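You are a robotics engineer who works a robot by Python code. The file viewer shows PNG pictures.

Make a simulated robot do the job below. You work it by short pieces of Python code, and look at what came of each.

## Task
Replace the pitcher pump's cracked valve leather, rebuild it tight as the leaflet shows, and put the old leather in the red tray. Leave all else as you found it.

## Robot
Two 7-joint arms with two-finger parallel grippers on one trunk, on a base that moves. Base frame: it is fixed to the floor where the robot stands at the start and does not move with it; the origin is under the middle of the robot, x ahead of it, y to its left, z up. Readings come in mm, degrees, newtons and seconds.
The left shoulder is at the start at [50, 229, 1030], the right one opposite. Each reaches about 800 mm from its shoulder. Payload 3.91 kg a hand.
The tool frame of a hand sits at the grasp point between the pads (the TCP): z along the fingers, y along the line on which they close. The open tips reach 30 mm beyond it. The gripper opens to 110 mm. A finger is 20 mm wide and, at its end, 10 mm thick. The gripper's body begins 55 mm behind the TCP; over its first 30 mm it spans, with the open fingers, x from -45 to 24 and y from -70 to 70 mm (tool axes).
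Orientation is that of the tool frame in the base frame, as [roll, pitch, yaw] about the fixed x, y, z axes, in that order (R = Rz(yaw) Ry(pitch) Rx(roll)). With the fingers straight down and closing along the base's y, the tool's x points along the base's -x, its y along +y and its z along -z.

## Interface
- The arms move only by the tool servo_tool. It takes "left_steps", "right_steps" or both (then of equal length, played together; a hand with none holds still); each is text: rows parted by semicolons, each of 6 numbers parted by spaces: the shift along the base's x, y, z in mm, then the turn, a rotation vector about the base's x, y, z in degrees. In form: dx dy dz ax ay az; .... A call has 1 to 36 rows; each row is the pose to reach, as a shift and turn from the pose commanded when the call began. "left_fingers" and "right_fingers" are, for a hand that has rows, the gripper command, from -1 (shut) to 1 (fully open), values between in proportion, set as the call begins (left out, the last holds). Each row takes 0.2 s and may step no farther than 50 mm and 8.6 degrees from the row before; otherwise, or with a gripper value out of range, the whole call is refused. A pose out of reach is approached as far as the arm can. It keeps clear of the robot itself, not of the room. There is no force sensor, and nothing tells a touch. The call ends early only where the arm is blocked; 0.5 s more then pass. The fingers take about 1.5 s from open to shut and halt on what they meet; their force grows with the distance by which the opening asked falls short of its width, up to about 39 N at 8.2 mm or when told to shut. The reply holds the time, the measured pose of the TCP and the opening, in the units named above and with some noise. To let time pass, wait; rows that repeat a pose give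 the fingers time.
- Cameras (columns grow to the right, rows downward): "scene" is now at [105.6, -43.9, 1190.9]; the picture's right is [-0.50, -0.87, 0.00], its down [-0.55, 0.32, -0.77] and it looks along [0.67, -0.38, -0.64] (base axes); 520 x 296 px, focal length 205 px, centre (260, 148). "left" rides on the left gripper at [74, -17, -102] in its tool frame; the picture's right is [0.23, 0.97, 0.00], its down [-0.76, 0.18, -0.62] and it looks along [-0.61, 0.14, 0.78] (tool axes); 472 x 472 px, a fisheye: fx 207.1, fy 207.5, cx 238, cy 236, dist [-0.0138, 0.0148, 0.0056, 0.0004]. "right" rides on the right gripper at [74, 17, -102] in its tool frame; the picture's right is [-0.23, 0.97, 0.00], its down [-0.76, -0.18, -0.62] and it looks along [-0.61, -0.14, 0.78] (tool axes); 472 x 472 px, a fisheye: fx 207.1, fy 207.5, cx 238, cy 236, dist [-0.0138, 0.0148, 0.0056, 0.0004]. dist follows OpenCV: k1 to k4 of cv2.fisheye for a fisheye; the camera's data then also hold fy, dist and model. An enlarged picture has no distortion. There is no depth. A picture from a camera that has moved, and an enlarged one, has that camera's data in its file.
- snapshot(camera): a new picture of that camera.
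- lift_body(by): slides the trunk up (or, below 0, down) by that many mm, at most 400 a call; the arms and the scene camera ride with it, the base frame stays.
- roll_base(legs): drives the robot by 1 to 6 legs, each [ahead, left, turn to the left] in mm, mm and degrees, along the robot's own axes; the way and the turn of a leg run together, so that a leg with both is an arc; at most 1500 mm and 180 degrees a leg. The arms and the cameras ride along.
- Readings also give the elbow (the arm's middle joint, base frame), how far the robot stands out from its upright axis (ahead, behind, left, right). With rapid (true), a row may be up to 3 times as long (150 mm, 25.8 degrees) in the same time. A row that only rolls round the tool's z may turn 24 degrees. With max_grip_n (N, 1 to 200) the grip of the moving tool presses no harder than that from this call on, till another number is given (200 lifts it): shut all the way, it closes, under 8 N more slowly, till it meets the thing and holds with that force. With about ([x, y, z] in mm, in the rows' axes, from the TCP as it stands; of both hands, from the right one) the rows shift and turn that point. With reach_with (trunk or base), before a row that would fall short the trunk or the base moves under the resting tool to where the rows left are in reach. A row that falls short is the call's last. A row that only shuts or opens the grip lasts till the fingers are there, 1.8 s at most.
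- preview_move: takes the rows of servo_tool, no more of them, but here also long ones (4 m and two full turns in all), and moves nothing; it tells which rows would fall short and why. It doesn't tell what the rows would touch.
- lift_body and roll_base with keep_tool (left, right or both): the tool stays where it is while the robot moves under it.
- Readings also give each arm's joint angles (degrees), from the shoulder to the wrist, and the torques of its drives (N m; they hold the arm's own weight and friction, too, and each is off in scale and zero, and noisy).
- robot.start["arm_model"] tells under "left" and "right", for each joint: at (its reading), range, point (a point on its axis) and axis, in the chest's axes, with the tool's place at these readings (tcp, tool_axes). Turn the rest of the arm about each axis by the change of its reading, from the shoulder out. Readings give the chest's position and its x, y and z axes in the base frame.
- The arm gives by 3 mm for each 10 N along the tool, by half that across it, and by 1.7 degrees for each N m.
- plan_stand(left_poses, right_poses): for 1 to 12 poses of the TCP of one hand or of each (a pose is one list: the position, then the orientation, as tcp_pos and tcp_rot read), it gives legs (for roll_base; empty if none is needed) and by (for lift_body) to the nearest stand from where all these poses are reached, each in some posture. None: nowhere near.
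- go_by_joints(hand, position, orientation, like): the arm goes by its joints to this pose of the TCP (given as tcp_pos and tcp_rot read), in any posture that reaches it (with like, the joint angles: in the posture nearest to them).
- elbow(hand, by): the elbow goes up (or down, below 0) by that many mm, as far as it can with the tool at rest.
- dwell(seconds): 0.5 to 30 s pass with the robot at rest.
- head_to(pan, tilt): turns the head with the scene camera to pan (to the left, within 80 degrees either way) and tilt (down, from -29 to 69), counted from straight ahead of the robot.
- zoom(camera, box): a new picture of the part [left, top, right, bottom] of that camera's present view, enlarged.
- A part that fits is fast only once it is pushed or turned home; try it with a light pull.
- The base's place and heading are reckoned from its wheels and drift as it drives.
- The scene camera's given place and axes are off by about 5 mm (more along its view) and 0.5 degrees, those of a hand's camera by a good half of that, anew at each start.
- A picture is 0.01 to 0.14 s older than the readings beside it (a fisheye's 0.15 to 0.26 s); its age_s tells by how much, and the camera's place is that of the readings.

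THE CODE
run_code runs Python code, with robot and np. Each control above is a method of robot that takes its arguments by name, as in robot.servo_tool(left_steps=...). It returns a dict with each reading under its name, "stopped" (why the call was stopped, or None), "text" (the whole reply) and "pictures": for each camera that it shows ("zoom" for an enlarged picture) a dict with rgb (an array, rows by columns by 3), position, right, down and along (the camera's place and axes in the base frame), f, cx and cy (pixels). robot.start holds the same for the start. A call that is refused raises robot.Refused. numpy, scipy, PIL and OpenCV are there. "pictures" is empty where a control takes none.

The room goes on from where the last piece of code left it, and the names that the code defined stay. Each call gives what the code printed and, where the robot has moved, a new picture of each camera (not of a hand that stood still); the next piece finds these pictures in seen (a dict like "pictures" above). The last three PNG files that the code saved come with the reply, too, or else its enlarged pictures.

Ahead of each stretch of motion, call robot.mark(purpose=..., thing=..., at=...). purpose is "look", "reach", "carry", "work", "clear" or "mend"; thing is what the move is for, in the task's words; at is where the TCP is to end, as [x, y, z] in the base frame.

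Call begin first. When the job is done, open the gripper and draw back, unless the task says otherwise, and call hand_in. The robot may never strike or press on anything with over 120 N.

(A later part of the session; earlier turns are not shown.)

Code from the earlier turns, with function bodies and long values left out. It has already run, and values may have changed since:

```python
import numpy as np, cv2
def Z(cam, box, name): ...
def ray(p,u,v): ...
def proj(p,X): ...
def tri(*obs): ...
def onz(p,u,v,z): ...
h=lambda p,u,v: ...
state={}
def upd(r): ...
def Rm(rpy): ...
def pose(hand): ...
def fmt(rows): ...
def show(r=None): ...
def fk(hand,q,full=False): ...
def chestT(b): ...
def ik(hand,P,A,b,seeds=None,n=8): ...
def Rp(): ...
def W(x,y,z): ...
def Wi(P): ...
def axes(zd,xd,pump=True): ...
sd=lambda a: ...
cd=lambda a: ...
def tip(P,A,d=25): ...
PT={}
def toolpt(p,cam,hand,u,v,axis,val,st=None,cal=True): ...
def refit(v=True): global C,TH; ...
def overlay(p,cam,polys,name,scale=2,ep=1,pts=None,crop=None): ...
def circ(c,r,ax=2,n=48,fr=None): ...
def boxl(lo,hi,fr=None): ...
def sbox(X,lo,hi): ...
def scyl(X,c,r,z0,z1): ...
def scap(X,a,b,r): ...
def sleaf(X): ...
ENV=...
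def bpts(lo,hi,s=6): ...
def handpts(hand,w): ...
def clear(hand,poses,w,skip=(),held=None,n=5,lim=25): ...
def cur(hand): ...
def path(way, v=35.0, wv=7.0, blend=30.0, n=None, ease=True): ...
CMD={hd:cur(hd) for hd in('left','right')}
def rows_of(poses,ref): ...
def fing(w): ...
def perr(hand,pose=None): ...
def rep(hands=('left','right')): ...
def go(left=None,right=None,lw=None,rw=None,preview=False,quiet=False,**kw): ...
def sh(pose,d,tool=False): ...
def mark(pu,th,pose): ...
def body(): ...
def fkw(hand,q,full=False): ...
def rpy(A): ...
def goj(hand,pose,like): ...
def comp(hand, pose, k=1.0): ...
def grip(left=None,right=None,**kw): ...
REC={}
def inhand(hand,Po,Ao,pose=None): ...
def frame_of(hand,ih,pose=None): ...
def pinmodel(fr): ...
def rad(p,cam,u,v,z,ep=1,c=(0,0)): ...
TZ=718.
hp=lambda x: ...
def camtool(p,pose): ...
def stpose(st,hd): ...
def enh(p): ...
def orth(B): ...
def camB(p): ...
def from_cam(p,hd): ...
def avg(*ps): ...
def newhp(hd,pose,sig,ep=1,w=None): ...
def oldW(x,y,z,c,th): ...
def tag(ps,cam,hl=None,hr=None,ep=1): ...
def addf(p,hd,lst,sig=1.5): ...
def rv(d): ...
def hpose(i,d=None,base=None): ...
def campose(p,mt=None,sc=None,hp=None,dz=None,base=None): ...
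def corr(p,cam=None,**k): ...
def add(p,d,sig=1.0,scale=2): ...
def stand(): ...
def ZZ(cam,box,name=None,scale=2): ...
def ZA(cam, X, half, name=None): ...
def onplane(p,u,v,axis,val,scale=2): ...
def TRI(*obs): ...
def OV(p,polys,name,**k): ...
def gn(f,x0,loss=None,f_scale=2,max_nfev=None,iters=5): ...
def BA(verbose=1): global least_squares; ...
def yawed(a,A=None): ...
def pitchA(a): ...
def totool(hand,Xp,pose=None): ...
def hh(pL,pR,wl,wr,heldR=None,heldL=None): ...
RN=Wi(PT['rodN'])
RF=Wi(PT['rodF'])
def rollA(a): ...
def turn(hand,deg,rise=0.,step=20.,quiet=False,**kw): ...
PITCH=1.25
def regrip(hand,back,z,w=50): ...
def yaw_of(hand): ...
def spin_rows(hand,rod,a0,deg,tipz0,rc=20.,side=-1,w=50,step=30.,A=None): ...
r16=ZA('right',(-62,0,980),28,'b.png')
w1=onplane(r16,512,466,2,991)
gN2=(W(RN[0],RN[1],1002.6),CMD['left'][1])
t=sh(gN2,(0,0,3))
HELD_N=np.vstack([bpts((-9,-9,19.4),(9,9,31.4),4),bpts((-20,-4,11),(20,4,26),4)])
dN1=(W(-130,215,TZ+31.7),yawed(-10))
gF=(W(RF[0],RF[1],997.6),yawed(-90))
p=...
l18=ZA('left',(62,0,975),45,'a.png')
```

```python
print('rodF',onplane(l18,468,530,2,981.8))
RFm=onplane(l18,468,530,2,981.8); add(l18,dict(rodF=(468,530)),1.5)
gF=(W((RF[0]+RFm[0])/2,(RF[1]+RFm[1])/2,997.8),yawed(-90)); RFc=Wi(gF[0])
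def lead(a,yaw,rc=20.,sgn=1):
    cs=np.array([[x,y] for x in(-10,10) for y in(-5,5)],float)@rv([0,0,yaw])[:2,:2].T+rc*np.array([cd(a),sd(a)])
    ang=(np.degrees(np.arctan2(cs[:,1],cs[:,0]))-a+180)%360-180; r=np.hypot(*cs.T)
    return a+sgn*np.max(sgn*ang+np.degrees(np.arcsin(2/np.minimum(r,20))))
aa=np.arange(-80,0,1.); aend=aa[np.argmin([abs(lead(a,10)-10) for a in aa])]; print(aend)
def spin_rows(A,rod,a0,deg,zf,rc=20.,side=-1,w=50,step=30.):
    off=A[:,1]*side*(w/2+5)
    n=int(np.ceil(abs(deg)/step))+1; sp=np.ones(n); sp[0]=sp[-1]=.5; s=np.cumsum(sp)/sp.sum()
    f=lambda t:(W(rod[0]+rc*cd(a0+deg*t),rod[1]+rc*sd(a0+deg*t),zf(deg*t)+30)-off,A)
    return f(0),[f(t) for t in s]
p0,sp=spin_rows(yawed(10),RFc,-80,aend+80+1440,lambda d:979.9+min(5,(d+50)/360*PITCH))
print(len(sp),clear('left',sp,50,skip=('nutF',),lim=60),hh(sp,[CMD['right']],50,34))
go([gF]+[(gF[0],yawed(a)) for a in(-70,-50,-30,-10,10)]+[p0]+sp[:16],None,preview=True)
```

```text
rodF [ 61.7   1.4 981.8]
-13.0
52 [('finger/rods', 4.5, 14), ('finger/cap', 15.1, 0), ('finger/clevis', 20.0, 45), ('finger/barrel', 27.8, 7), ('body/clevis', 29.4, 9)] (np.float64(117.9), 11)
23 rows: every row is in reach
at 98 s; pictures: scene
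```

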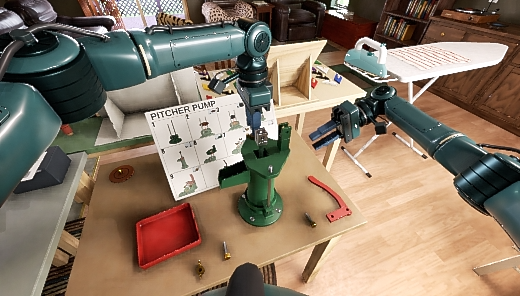

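```python
RFc=np.array([61.8,1.1,0]); gF=(W(RFc[0],RFc[1],997.8),yawed(-90))
mark('reach','far wing nut',gF)
go(path([CMD['left'],gF],n=4),None,quiet=True)
grip(0,None)
l19=ZA('left',(62,0,975),45,'a.png'); print(onplane(l19,470,540,2,981.8))
mark('work','far wing nut',gF)
turn('left',100,100/360*PITCH,step=18)
print(state['left_joint torques'])
l20=ZA('left',(62,0,975),45,'b.png')
r19=ZA('right',(62,0,975),24,'c.png')
```

```text
left tcp(pump) [ 61.88  -1.16 998.2 ] w 17.7 meas-cmd [ 0.08 -2.26  0.4 ] [0.2  0.   0.01] q [98, 3, -102, 60, 103, -84, -18]
t 100.3 stopped None chest z 1172.8
[ 61.8   0.3 981.8]
left tcp(pump) [ 61.58  -0.39 998.6 ] w 16.6 meas-cmd [-0.22 -1.49  0.45] [-0.02  0.1   0.31] q [102, 3, -109, 60, 110, -81, 82]
t 102.1 stopped None chest z 1171.3
[15.18, 0.84, 3.66, -2.8, -0.2, -0.45, 0.06]
at 102 s; pictures: scene, left, a.png, b.png, c.png
```

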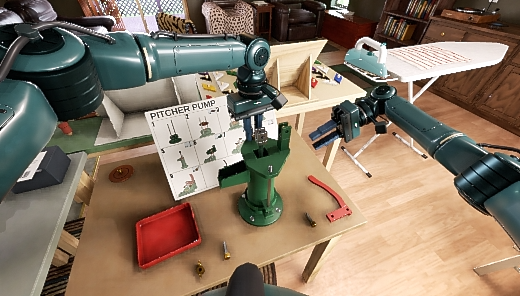

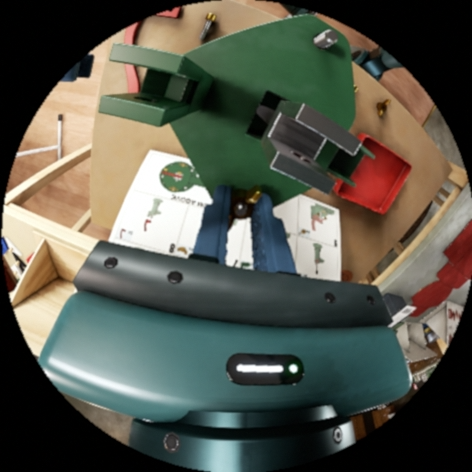

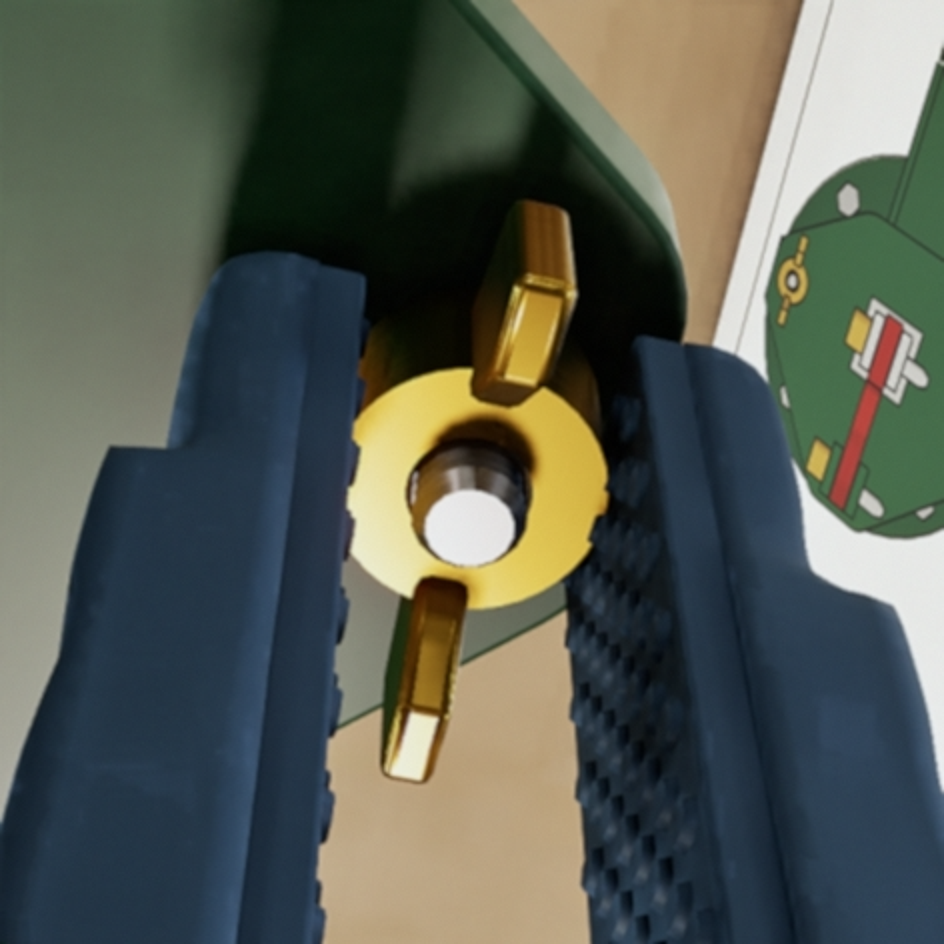

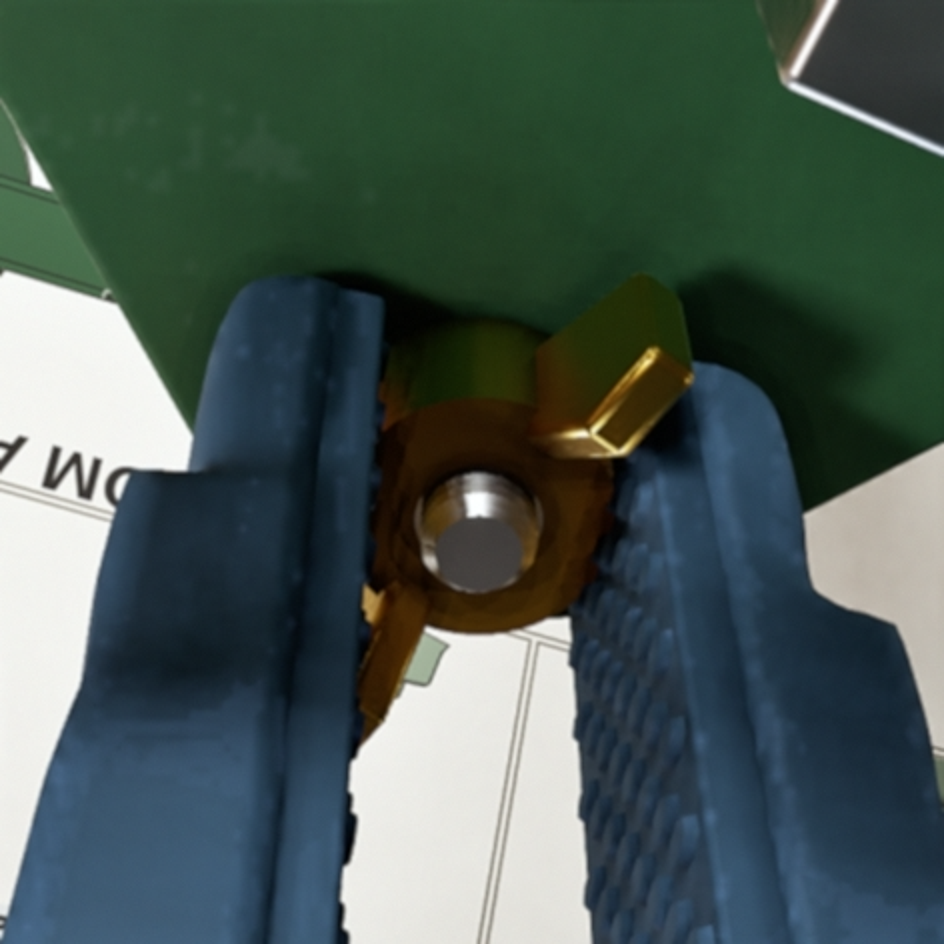

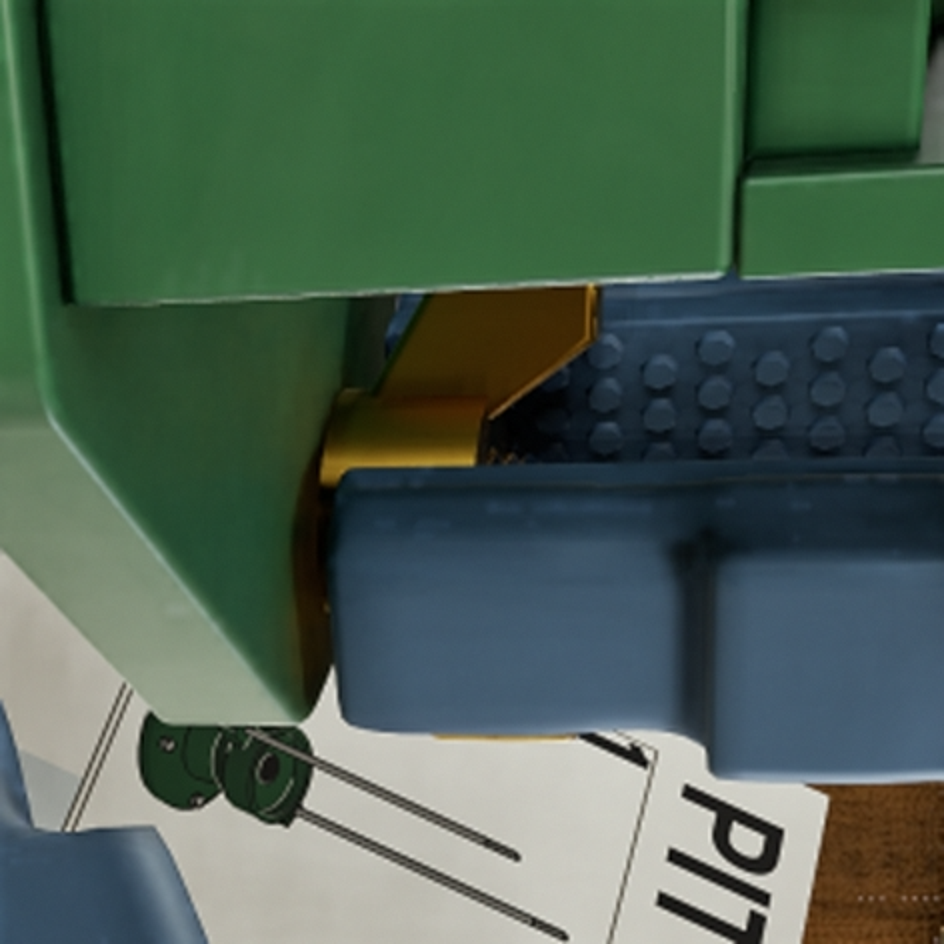

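```python
RFc=np.array([61.9,0.6,0])
p0,sp=spin_rows(CMD['left'][1],RFc,-80,aend+80+1440,lambda d:979.9+min(5,(d+50)/360*PITCH))
mark('work','far wing nut',sp[-1])
grip(50,None,quiet=True)
r=go(path([CMD['left'],(np.r_[CMD['left'][0][:2],p0[0][2]-2],p0[1]),p0],n=3,ease=False,blend=3)+sp,None)
l21=ZA('left',(62,0,982),50,'a.png')
r20=ZA('right',(62,0,975),24,'b.png')
```

```text
left tcp(pump) [  77.02   24.95 1016.2 ] w 49.9 meas-cmd [ 0.84 -0.7   1.3 ] [0.06 0.21 0.21] q [104, 7, -109, 61, 111, -82, 79]
t 114.7 stopped None chest z 1170.0
at 115 s; pictures: scene, left, a.png, b.png
```

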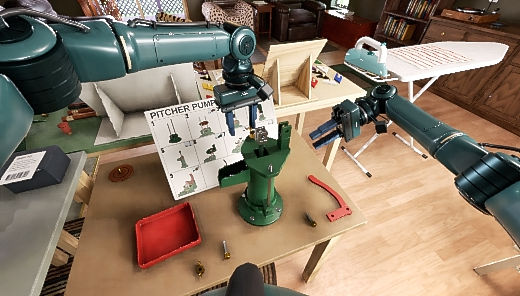

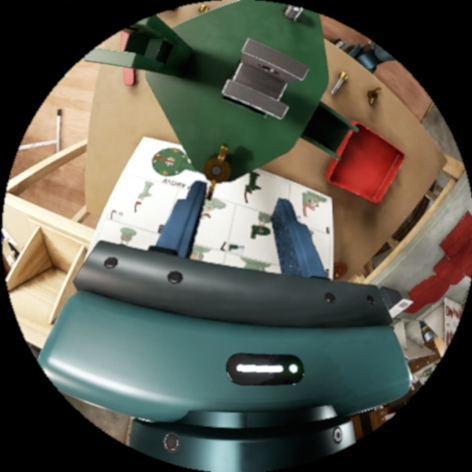

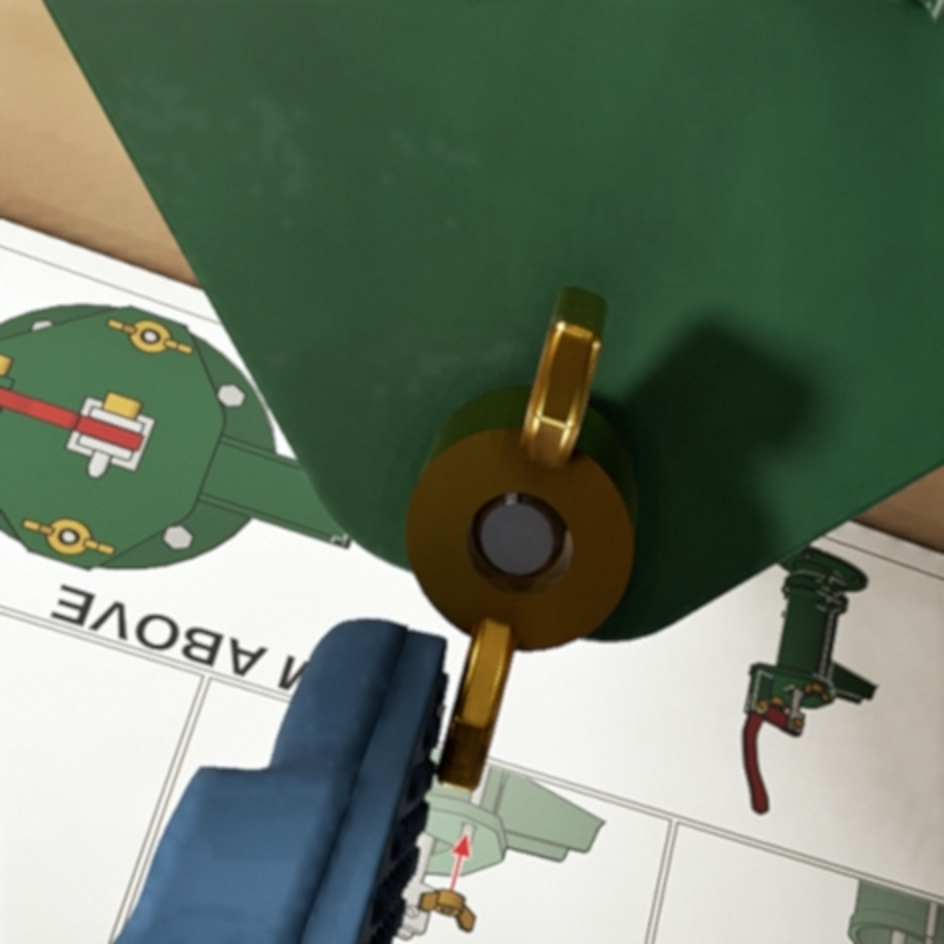

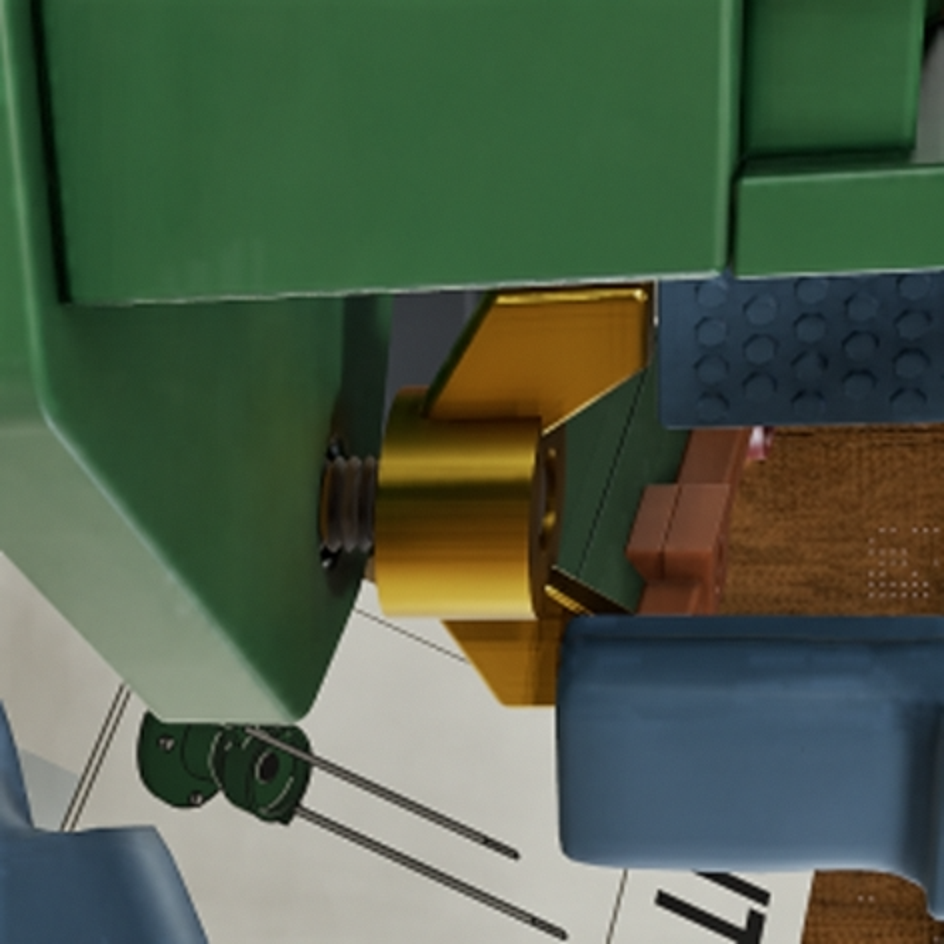

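```python
print(onplane(l21,517,538,2,981.8))
gF2=(W(RFc[0],RFc[1],1002.6),CMD['left'][1])
mark('reach','far wing nut',gF2)
go(path([CMD['left'],sh(gF2,(0,0,12)),gF2],blend=5,n=5),None,lw=44,quiet=True)
grip(0,None)
t=sh(gF2,(0,0,3)); mark('work','far wing nut',t)
go(path([gF2,t],n=2),None)
print(state['left_joint torques'])
l22=ZA('left',(62,0,982),45,'a.png')
r21=ZA('right',(62,0,975),24,'b.png')
```

```text
[ 61.8   1.1 981.8]
left tcp(pump) [  62.04   -0.03 1002.3 ] w 17.7 meas-cmd [ 0.14 -0.63 -0.3 ] [-0.04  0.2   0.21] q [102, 3, -108, 60, 110, -82, 82]
t 116.8 stopped None chest z 1170.0
left tcp(pump) [  62.4    -0.49 1004.6 ] w 17.7 meas-cmd [ 0.5  -1.09 -1.  ] [0.06 0.21 0.21] q [102, 3, -108, 59, 110, -82, 81]
t 117.5 stopped None chest z 1170.0
[16.44, -0.55, 4.8, -1.91, 0.11, -0.03, 0.04]
at 118 s; pictures: scene, left, a.png, b.png
```

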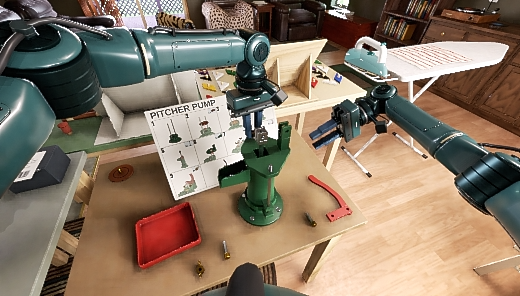

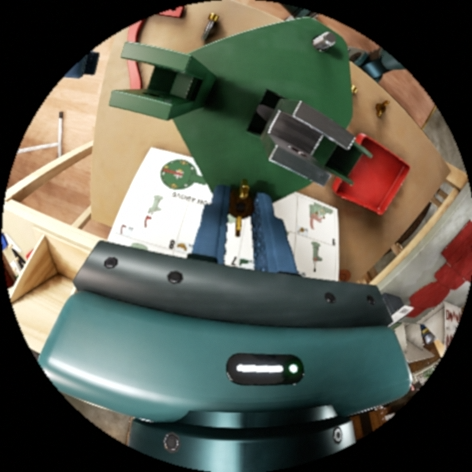

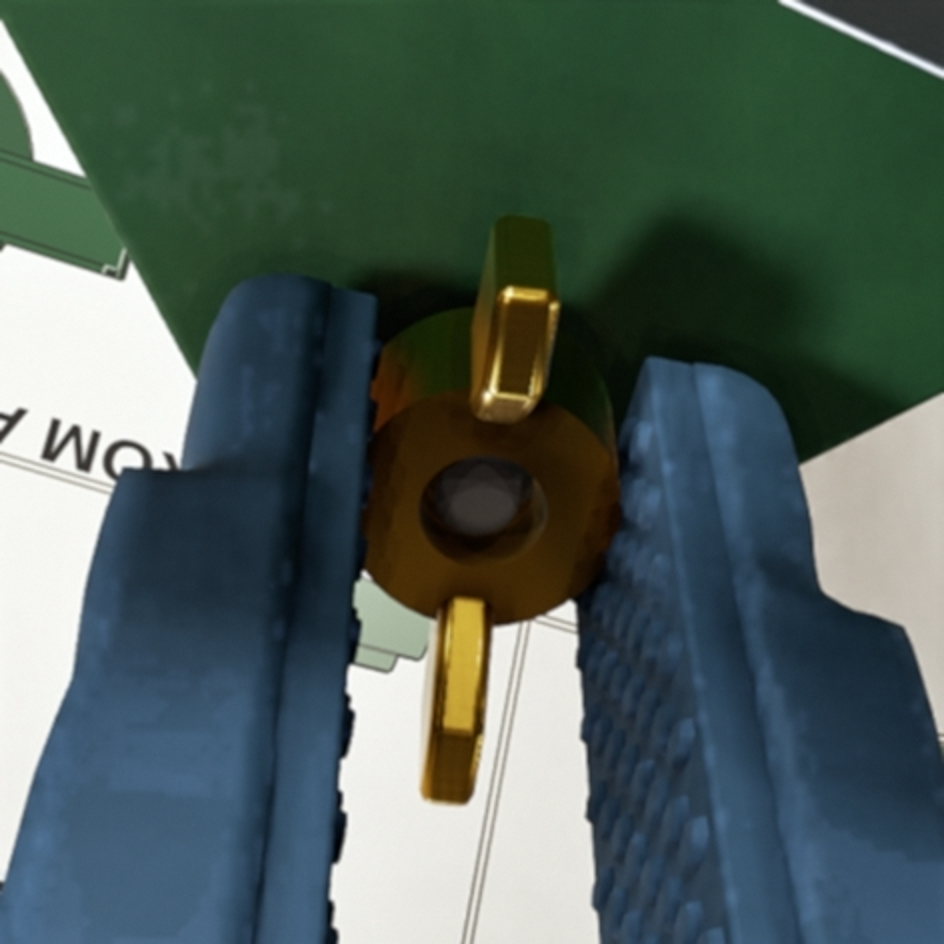

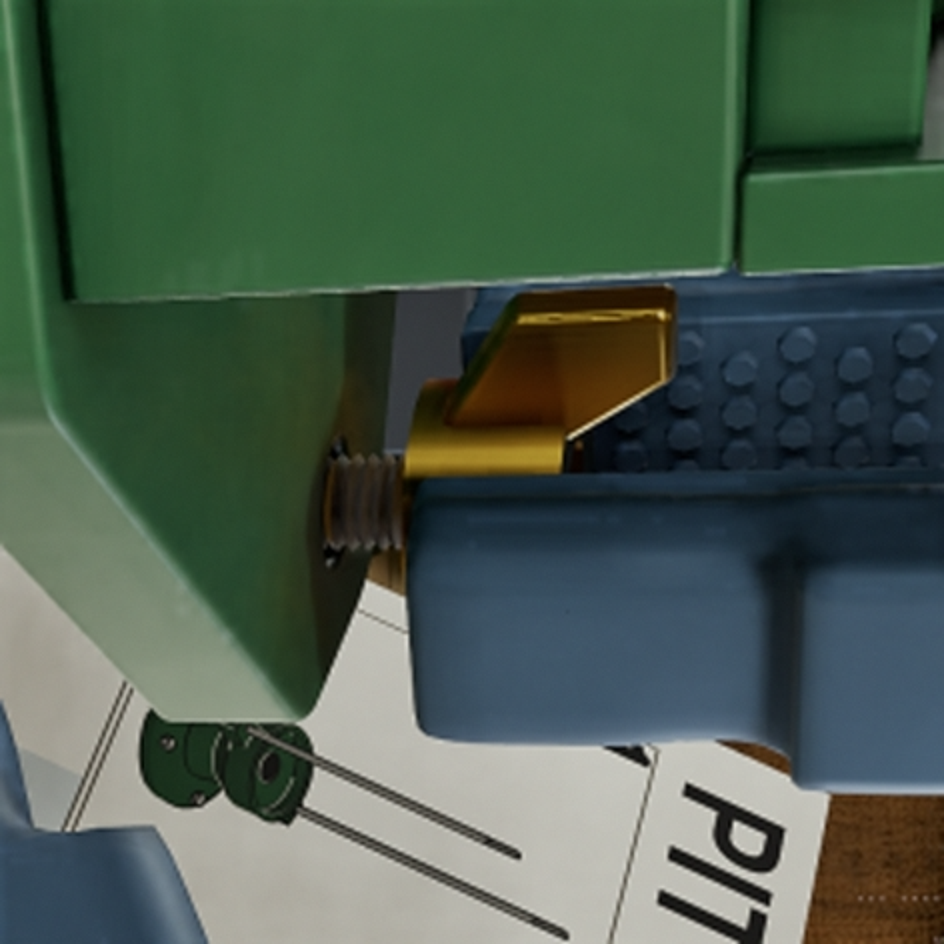

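```python
del ENV['nutF']
dN2=(W(-128,288,TZ+31.9),yawed(-30))
p=path([CMD['left'],sh(CMD['left'],(0,0,30)),(W(50,90,1045),yawed(5)),(W(-110,260,960),yawed(-25)),sh(dN2,(0,0,80)),sh(dN2,(0,0,8))],blend=20,wv=8,v=40)
p=[sh(CMD['left'],(0,0,5))]+p[0:]
p+=path([p[-1],dN2],n=3,ease=False)
print(len(p),clear('left',p,18,held=HELD_N,n=7,lim=35),[Wi(q[0]) for q in p[:4]])
go(p,None,preview=True)
mark('carry','far wing nut',dN2)
go(p,None)
l16b=ZA('left',(-128,288,TZ+10),45,'a.png')
mark('clear','far wing nut',dN2)
grip(34,None)
REC['nut2_down']=CMD['left']
l17b=ZA('left',(-128,288,TZ+10),45,'b.png')
s14=ZZ('scene',[225,124,311,173],'c.png')
```

```text
21 [('held/rods', -1.8, 0), ('held/table', 0.5, 20), ('finger/table', 1.9, 20), ('finger/rods', 4.3, 0), ('held/cap', 14.2, 0), ('finger/cap', 15.6, 0), ('finger/tray', 24.7, 20)] [array([  61.9,    0.6, 1010.6]), array([  61.9,    0.6, 1019.1]), array([  60.2,   13.5, 1036.1]), array([  55.3,   50.5, 1040.8])]
21 rows: every row is in reach
left tcp(pump) [-127.05  288.2   752.6 ] w 17.6 meas-cmd [0.95 0.2  2.7 ] [0.1  0.17 0.21] q [74, 52, -124, 123, 52, -60, 73]
t 121.9 stopped None chest z 1172.3
left tcp(pump) [-127.42  287.15  750.6 ] w 33.9 meas-cmd [ 0.58 -0.85  0.7 ] [0.19 0.12 0.21] q [74, 52, -124, 123, 51, -60, 74]
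t 122.7 stopped None chest z 1172.1
at 123 s; pictures: scene, left, a.png, b.png, c.png
```

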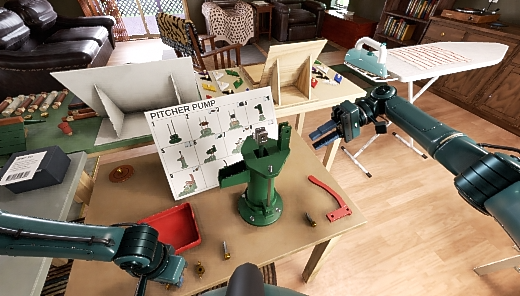

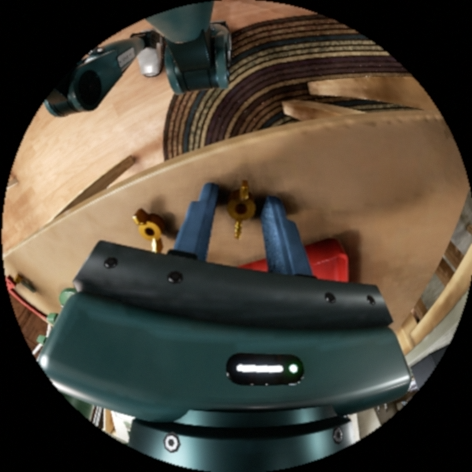

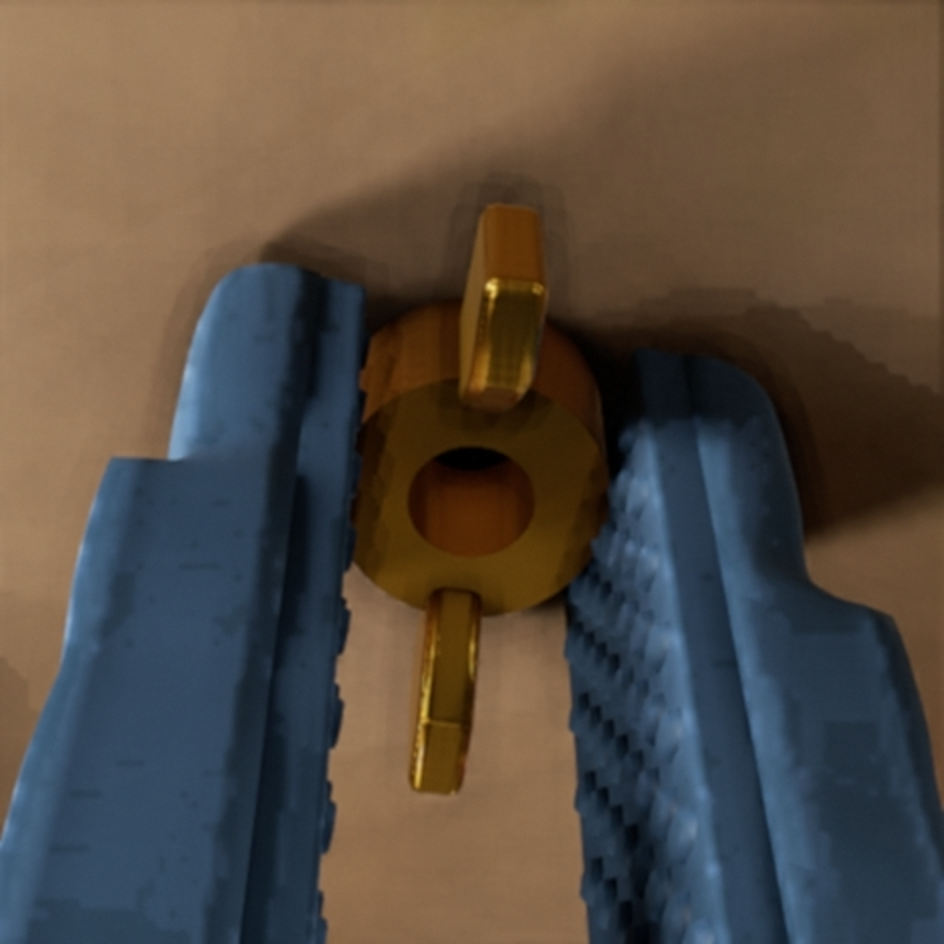

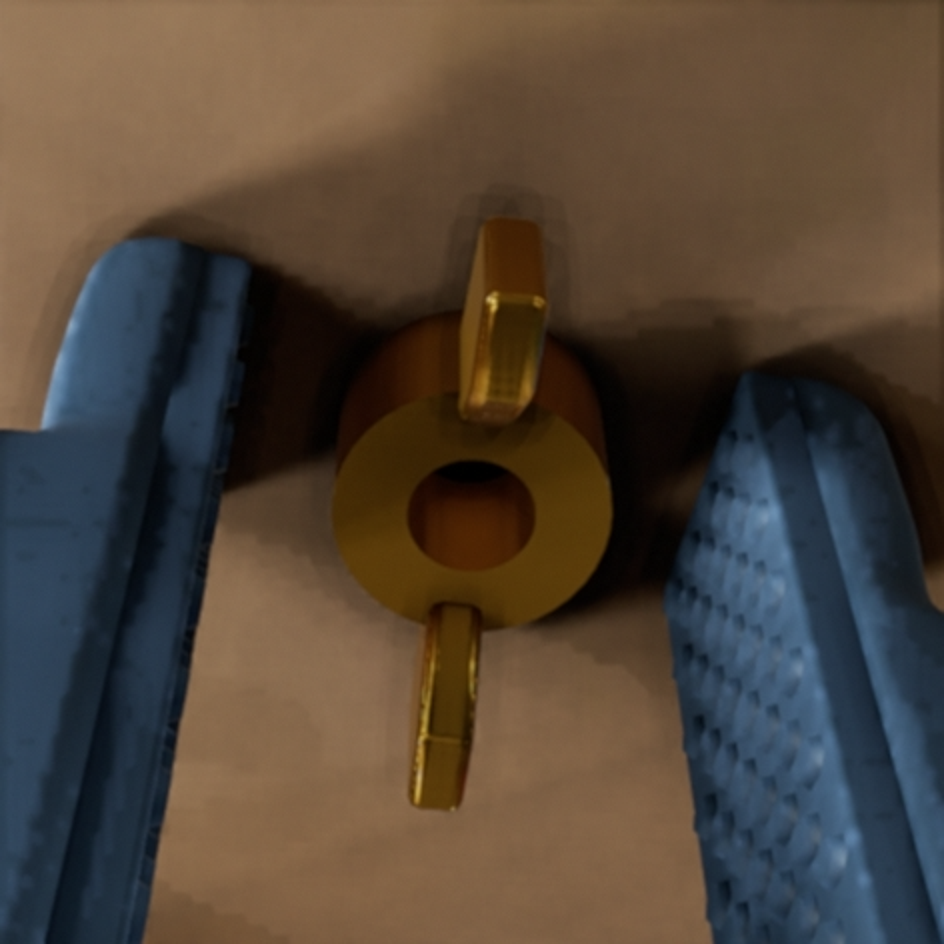

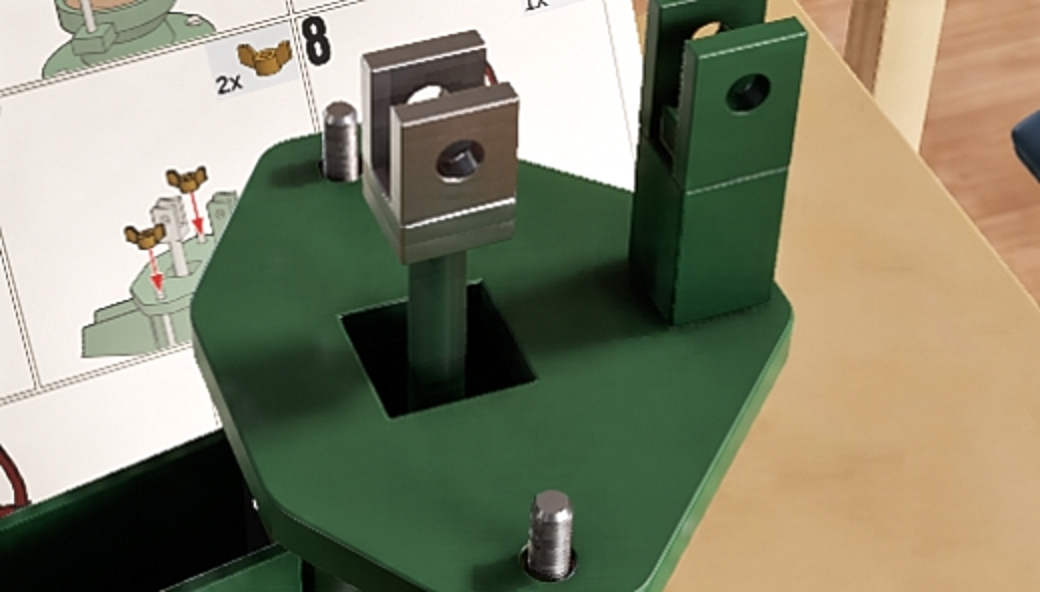

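```python
TZ=718.6
ENV['nut2']=lambda X:scyl(X,(-128,288),21,TZ,TZ+22)
ENV['handleT']=lambda X:sbox(X,(-140,-272,TZ),(55,-183,TZ+10))
print([onplane(s14,u,v,0,-11.3) for u,v in [(461,161),(748,93)]],onplane(s14,551,501,2,981.9),onplane(s14,340,107,2,981.8))
gC=(W(0,-60.0,1026),yawed(0))
p=path([CMD['left'],sh(CMD['left'],(0,0,60)),(W(-110,200,1030),yawed(-15)),(W(-25,10,1105),yawed(0)),sh(gC,(0,0,75)),sh(gC,(0,0,48))],blend=22,wv=8,v=40)
print(len(p),clear('left',p+[gC],36,skip=('nut2',),n=7,lim=30),hh(p+[gC],[CMD['right']],36,34))
go(p+[gC]+[sh(gC,(0,0,z)) for z in(40,80,100)],None,preview=True)
mark('reach','cap',gC)
go(p,None,lw=36)
l23=ZA('left',(0,-45,1020),65,'a.png')
r22=ZA('right',(0,-60,1030),35,'b.png')
```

```text
[array([ -11.3,   -0.4, 1025.1]), array([ -11.3,  -60.5, 1025.1])] [-61.7   0.  981.9] [ 62.7  -0.3 981.8]
18 [('finger/post', 6.0, 18), ('finger/clevis', 13.0, 18), ('finger/table', 14.9, 0), ('finger/nut1', 22.9, 0), ('finger/tray', 23.3, 0)] (np.float64(53.2), 18)
22 rows: every row is in reach
left tcp(pump) [   0.37  -60.66 1073.6 ] w 35.6 meas-cmd [ 0.37 -0.66 -0.4 ] [ 0.2  -0.1   0.01] q [104, -6, -95, 55, 105, -93, 80]
t 126.8 stopped None chest z 1169.0
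at 127 s; pictures: scene, left, a.png, b.png
```

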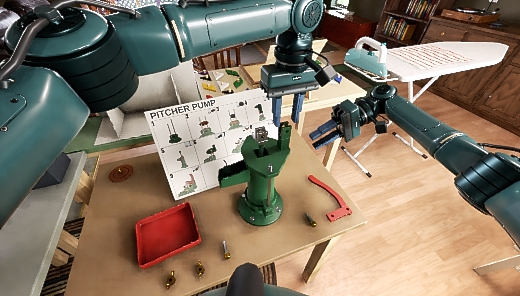

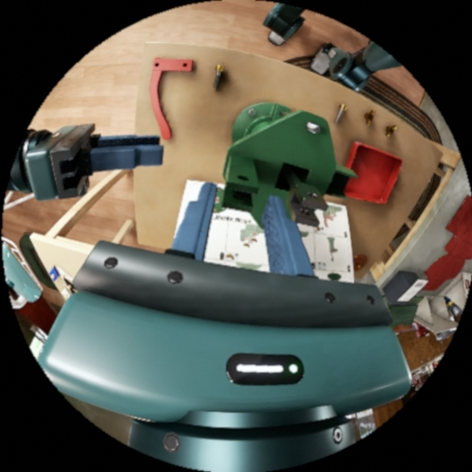

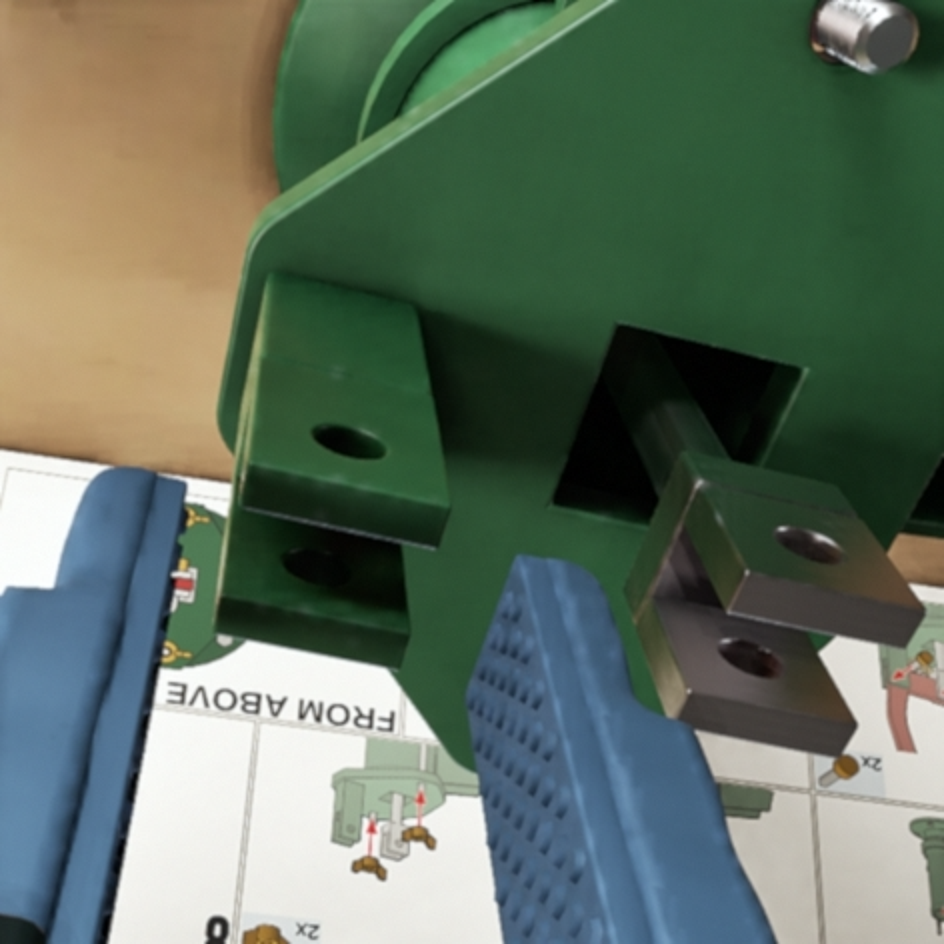

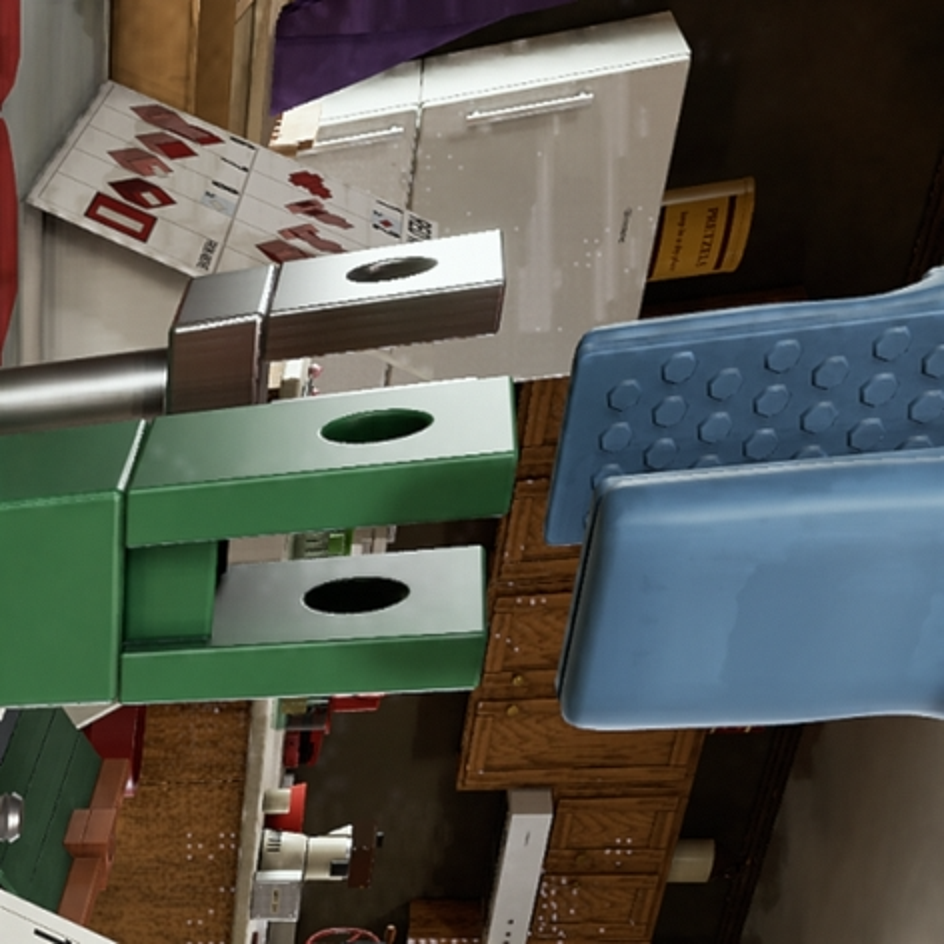

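```python
def chk(p,d):
    for n,(u,v) in d.items():
        X=Wi(PT[n]); print(n,(onplane(p,u,v,2,X[2])-X)[:2],end='; ')
    print()
o=dict(pNRt=(243,469),pNLt=(449,508),cNRt=(748,574),cNLt=(926,609),rodN=(889,42),hNR=(617,323),hNL=(806,369))
chk(l23,o)
mark('reach','cap',gC)
go(path([CMD['left'],gC],n=5),None,quiet=True)
grip(0,None)
REC['cap_in']=CMD['left']; tq0=np.array(state['left_joint torques']); print(tq0)
l24=ZA('left',(-30,-30,975),80,'a.png')
r23=ZA('right',(0,-20,965),75,'b.png')
s15=ZZ('scene',[225,124,311,173],'c.png')
```

```text
pNRt [ 1.7 -1.7]; pNLt [ 1.  -1.1]; cNRt [ 0.7 -0.4]; cNLt [ 0.2 -0.8]; rodN [ 0.2 -0.7]; hNR [ 0.3 -0.6]; hNL [ 0.  -0.2]; 
left tcp(pump) [   0.27  -59.86 1026.5 ] w 23.8 meas-cmd [0.27 0.14 0.5 ] [ 0.   -0.1   0.31] q [100, -6, -98, 58, 103, -88, 81]
t 128.8 stopped None chest z 1171.9
[14.6  0.1  5.  -1.9  0.1 -0.2 -0. ]
at 129 s; pictures: scene, left, a.png, b.png, c.png
```

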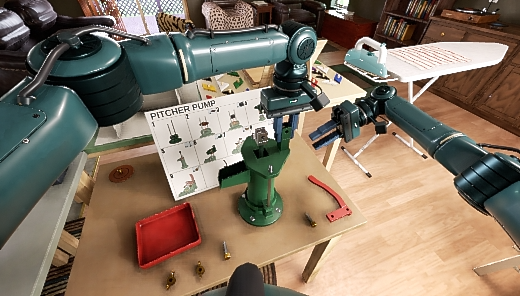

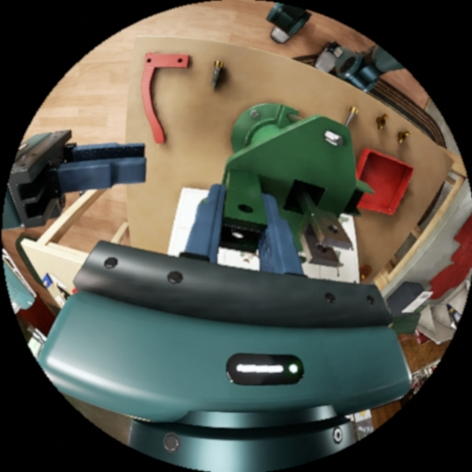

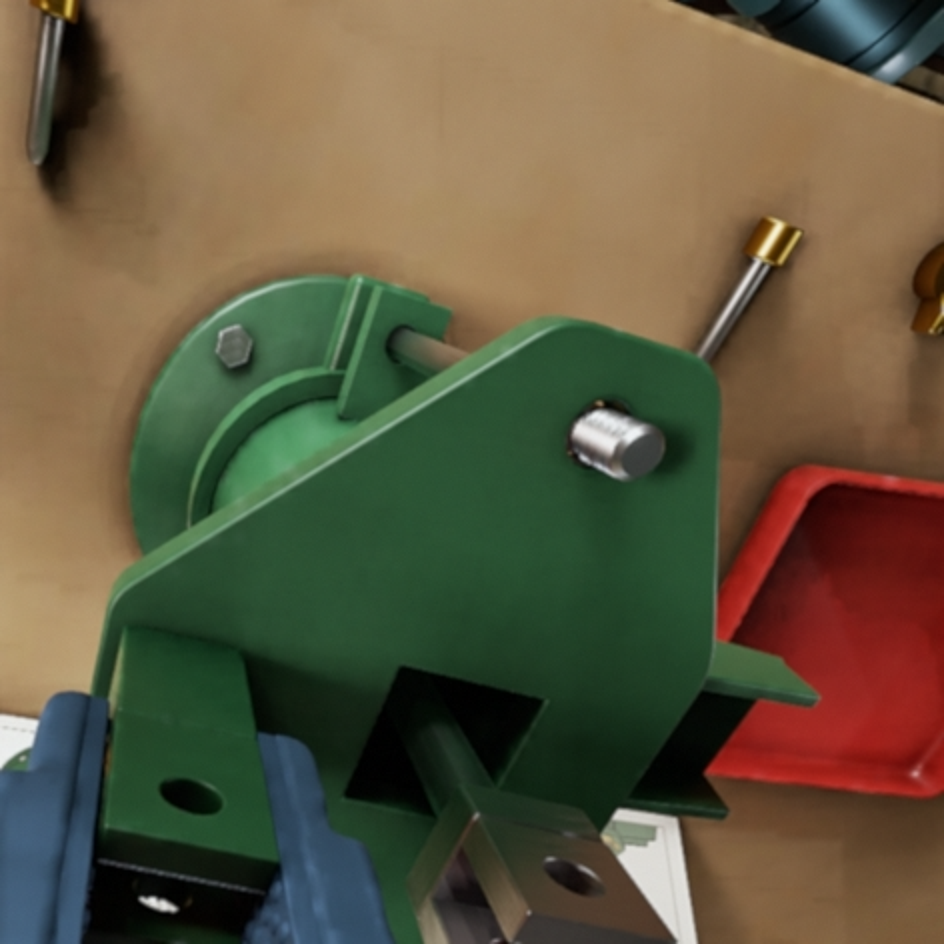

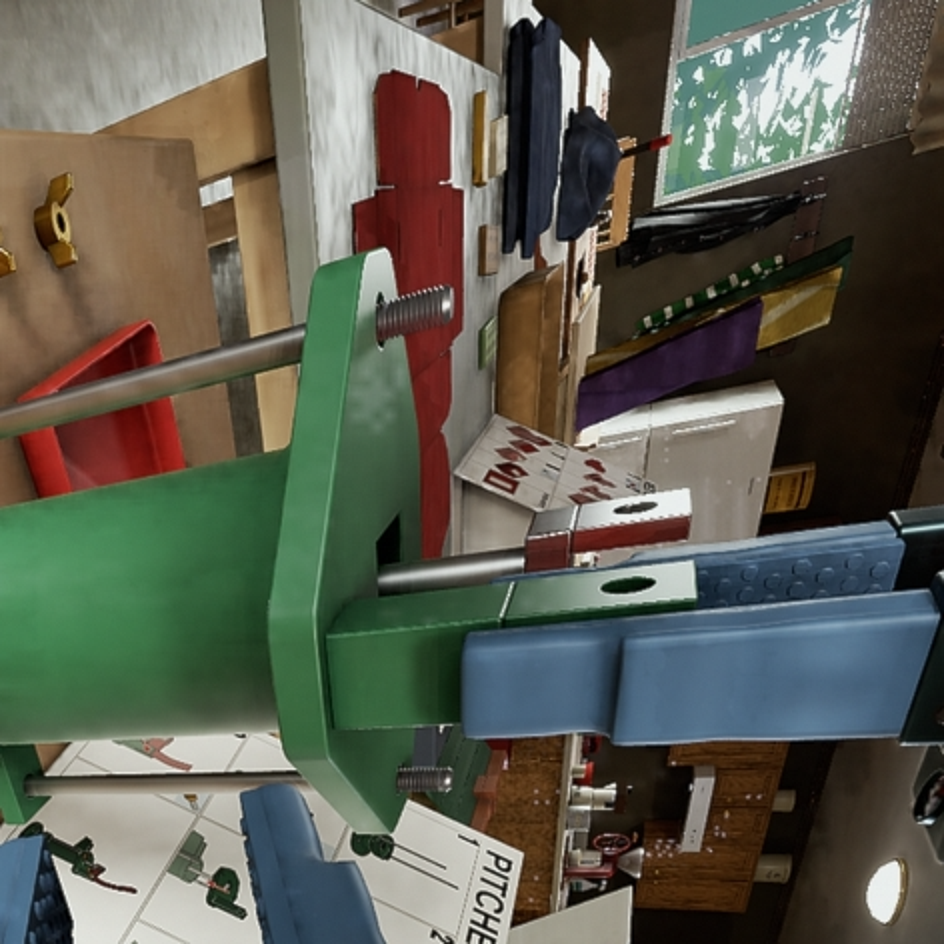

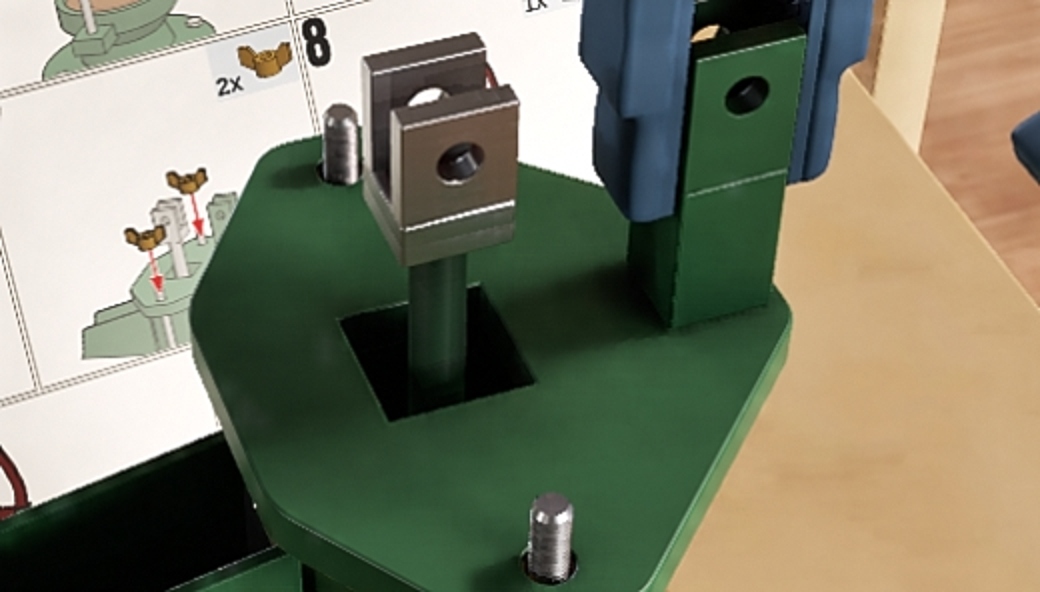

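```python
t=sh(gC,(0,0,33)); mark('work','cap',sh(gC,(0,0,100)))
go(path([gC,t],n=6),None)
print(np.array(state['left_joint torques'])-tq0)
l25=ZA('left',(-30,-30,975+33),80,'a.png')
r24=ZA('right',(0,-20,975),75,'b.png')
s16=ZZ('scene',[225,120,311,169],'c.png')
```

```text
left tcp(pump) [  -1.07  -60.44 1059.9 ] w 23.7 meas-cmd [-1.07 -0.44  0.9 ] [-0.3  -0.1   0.41] q [102, -6, -95, 57, 104, -91, 81]
t 130.9 stopped None chest z 1171.9
[ 3.8  1.   1.1 -0.1 -0.1 -0.1  0.1]
at 131 s; pictures: scene, left, a.png, b.png, c.png
```

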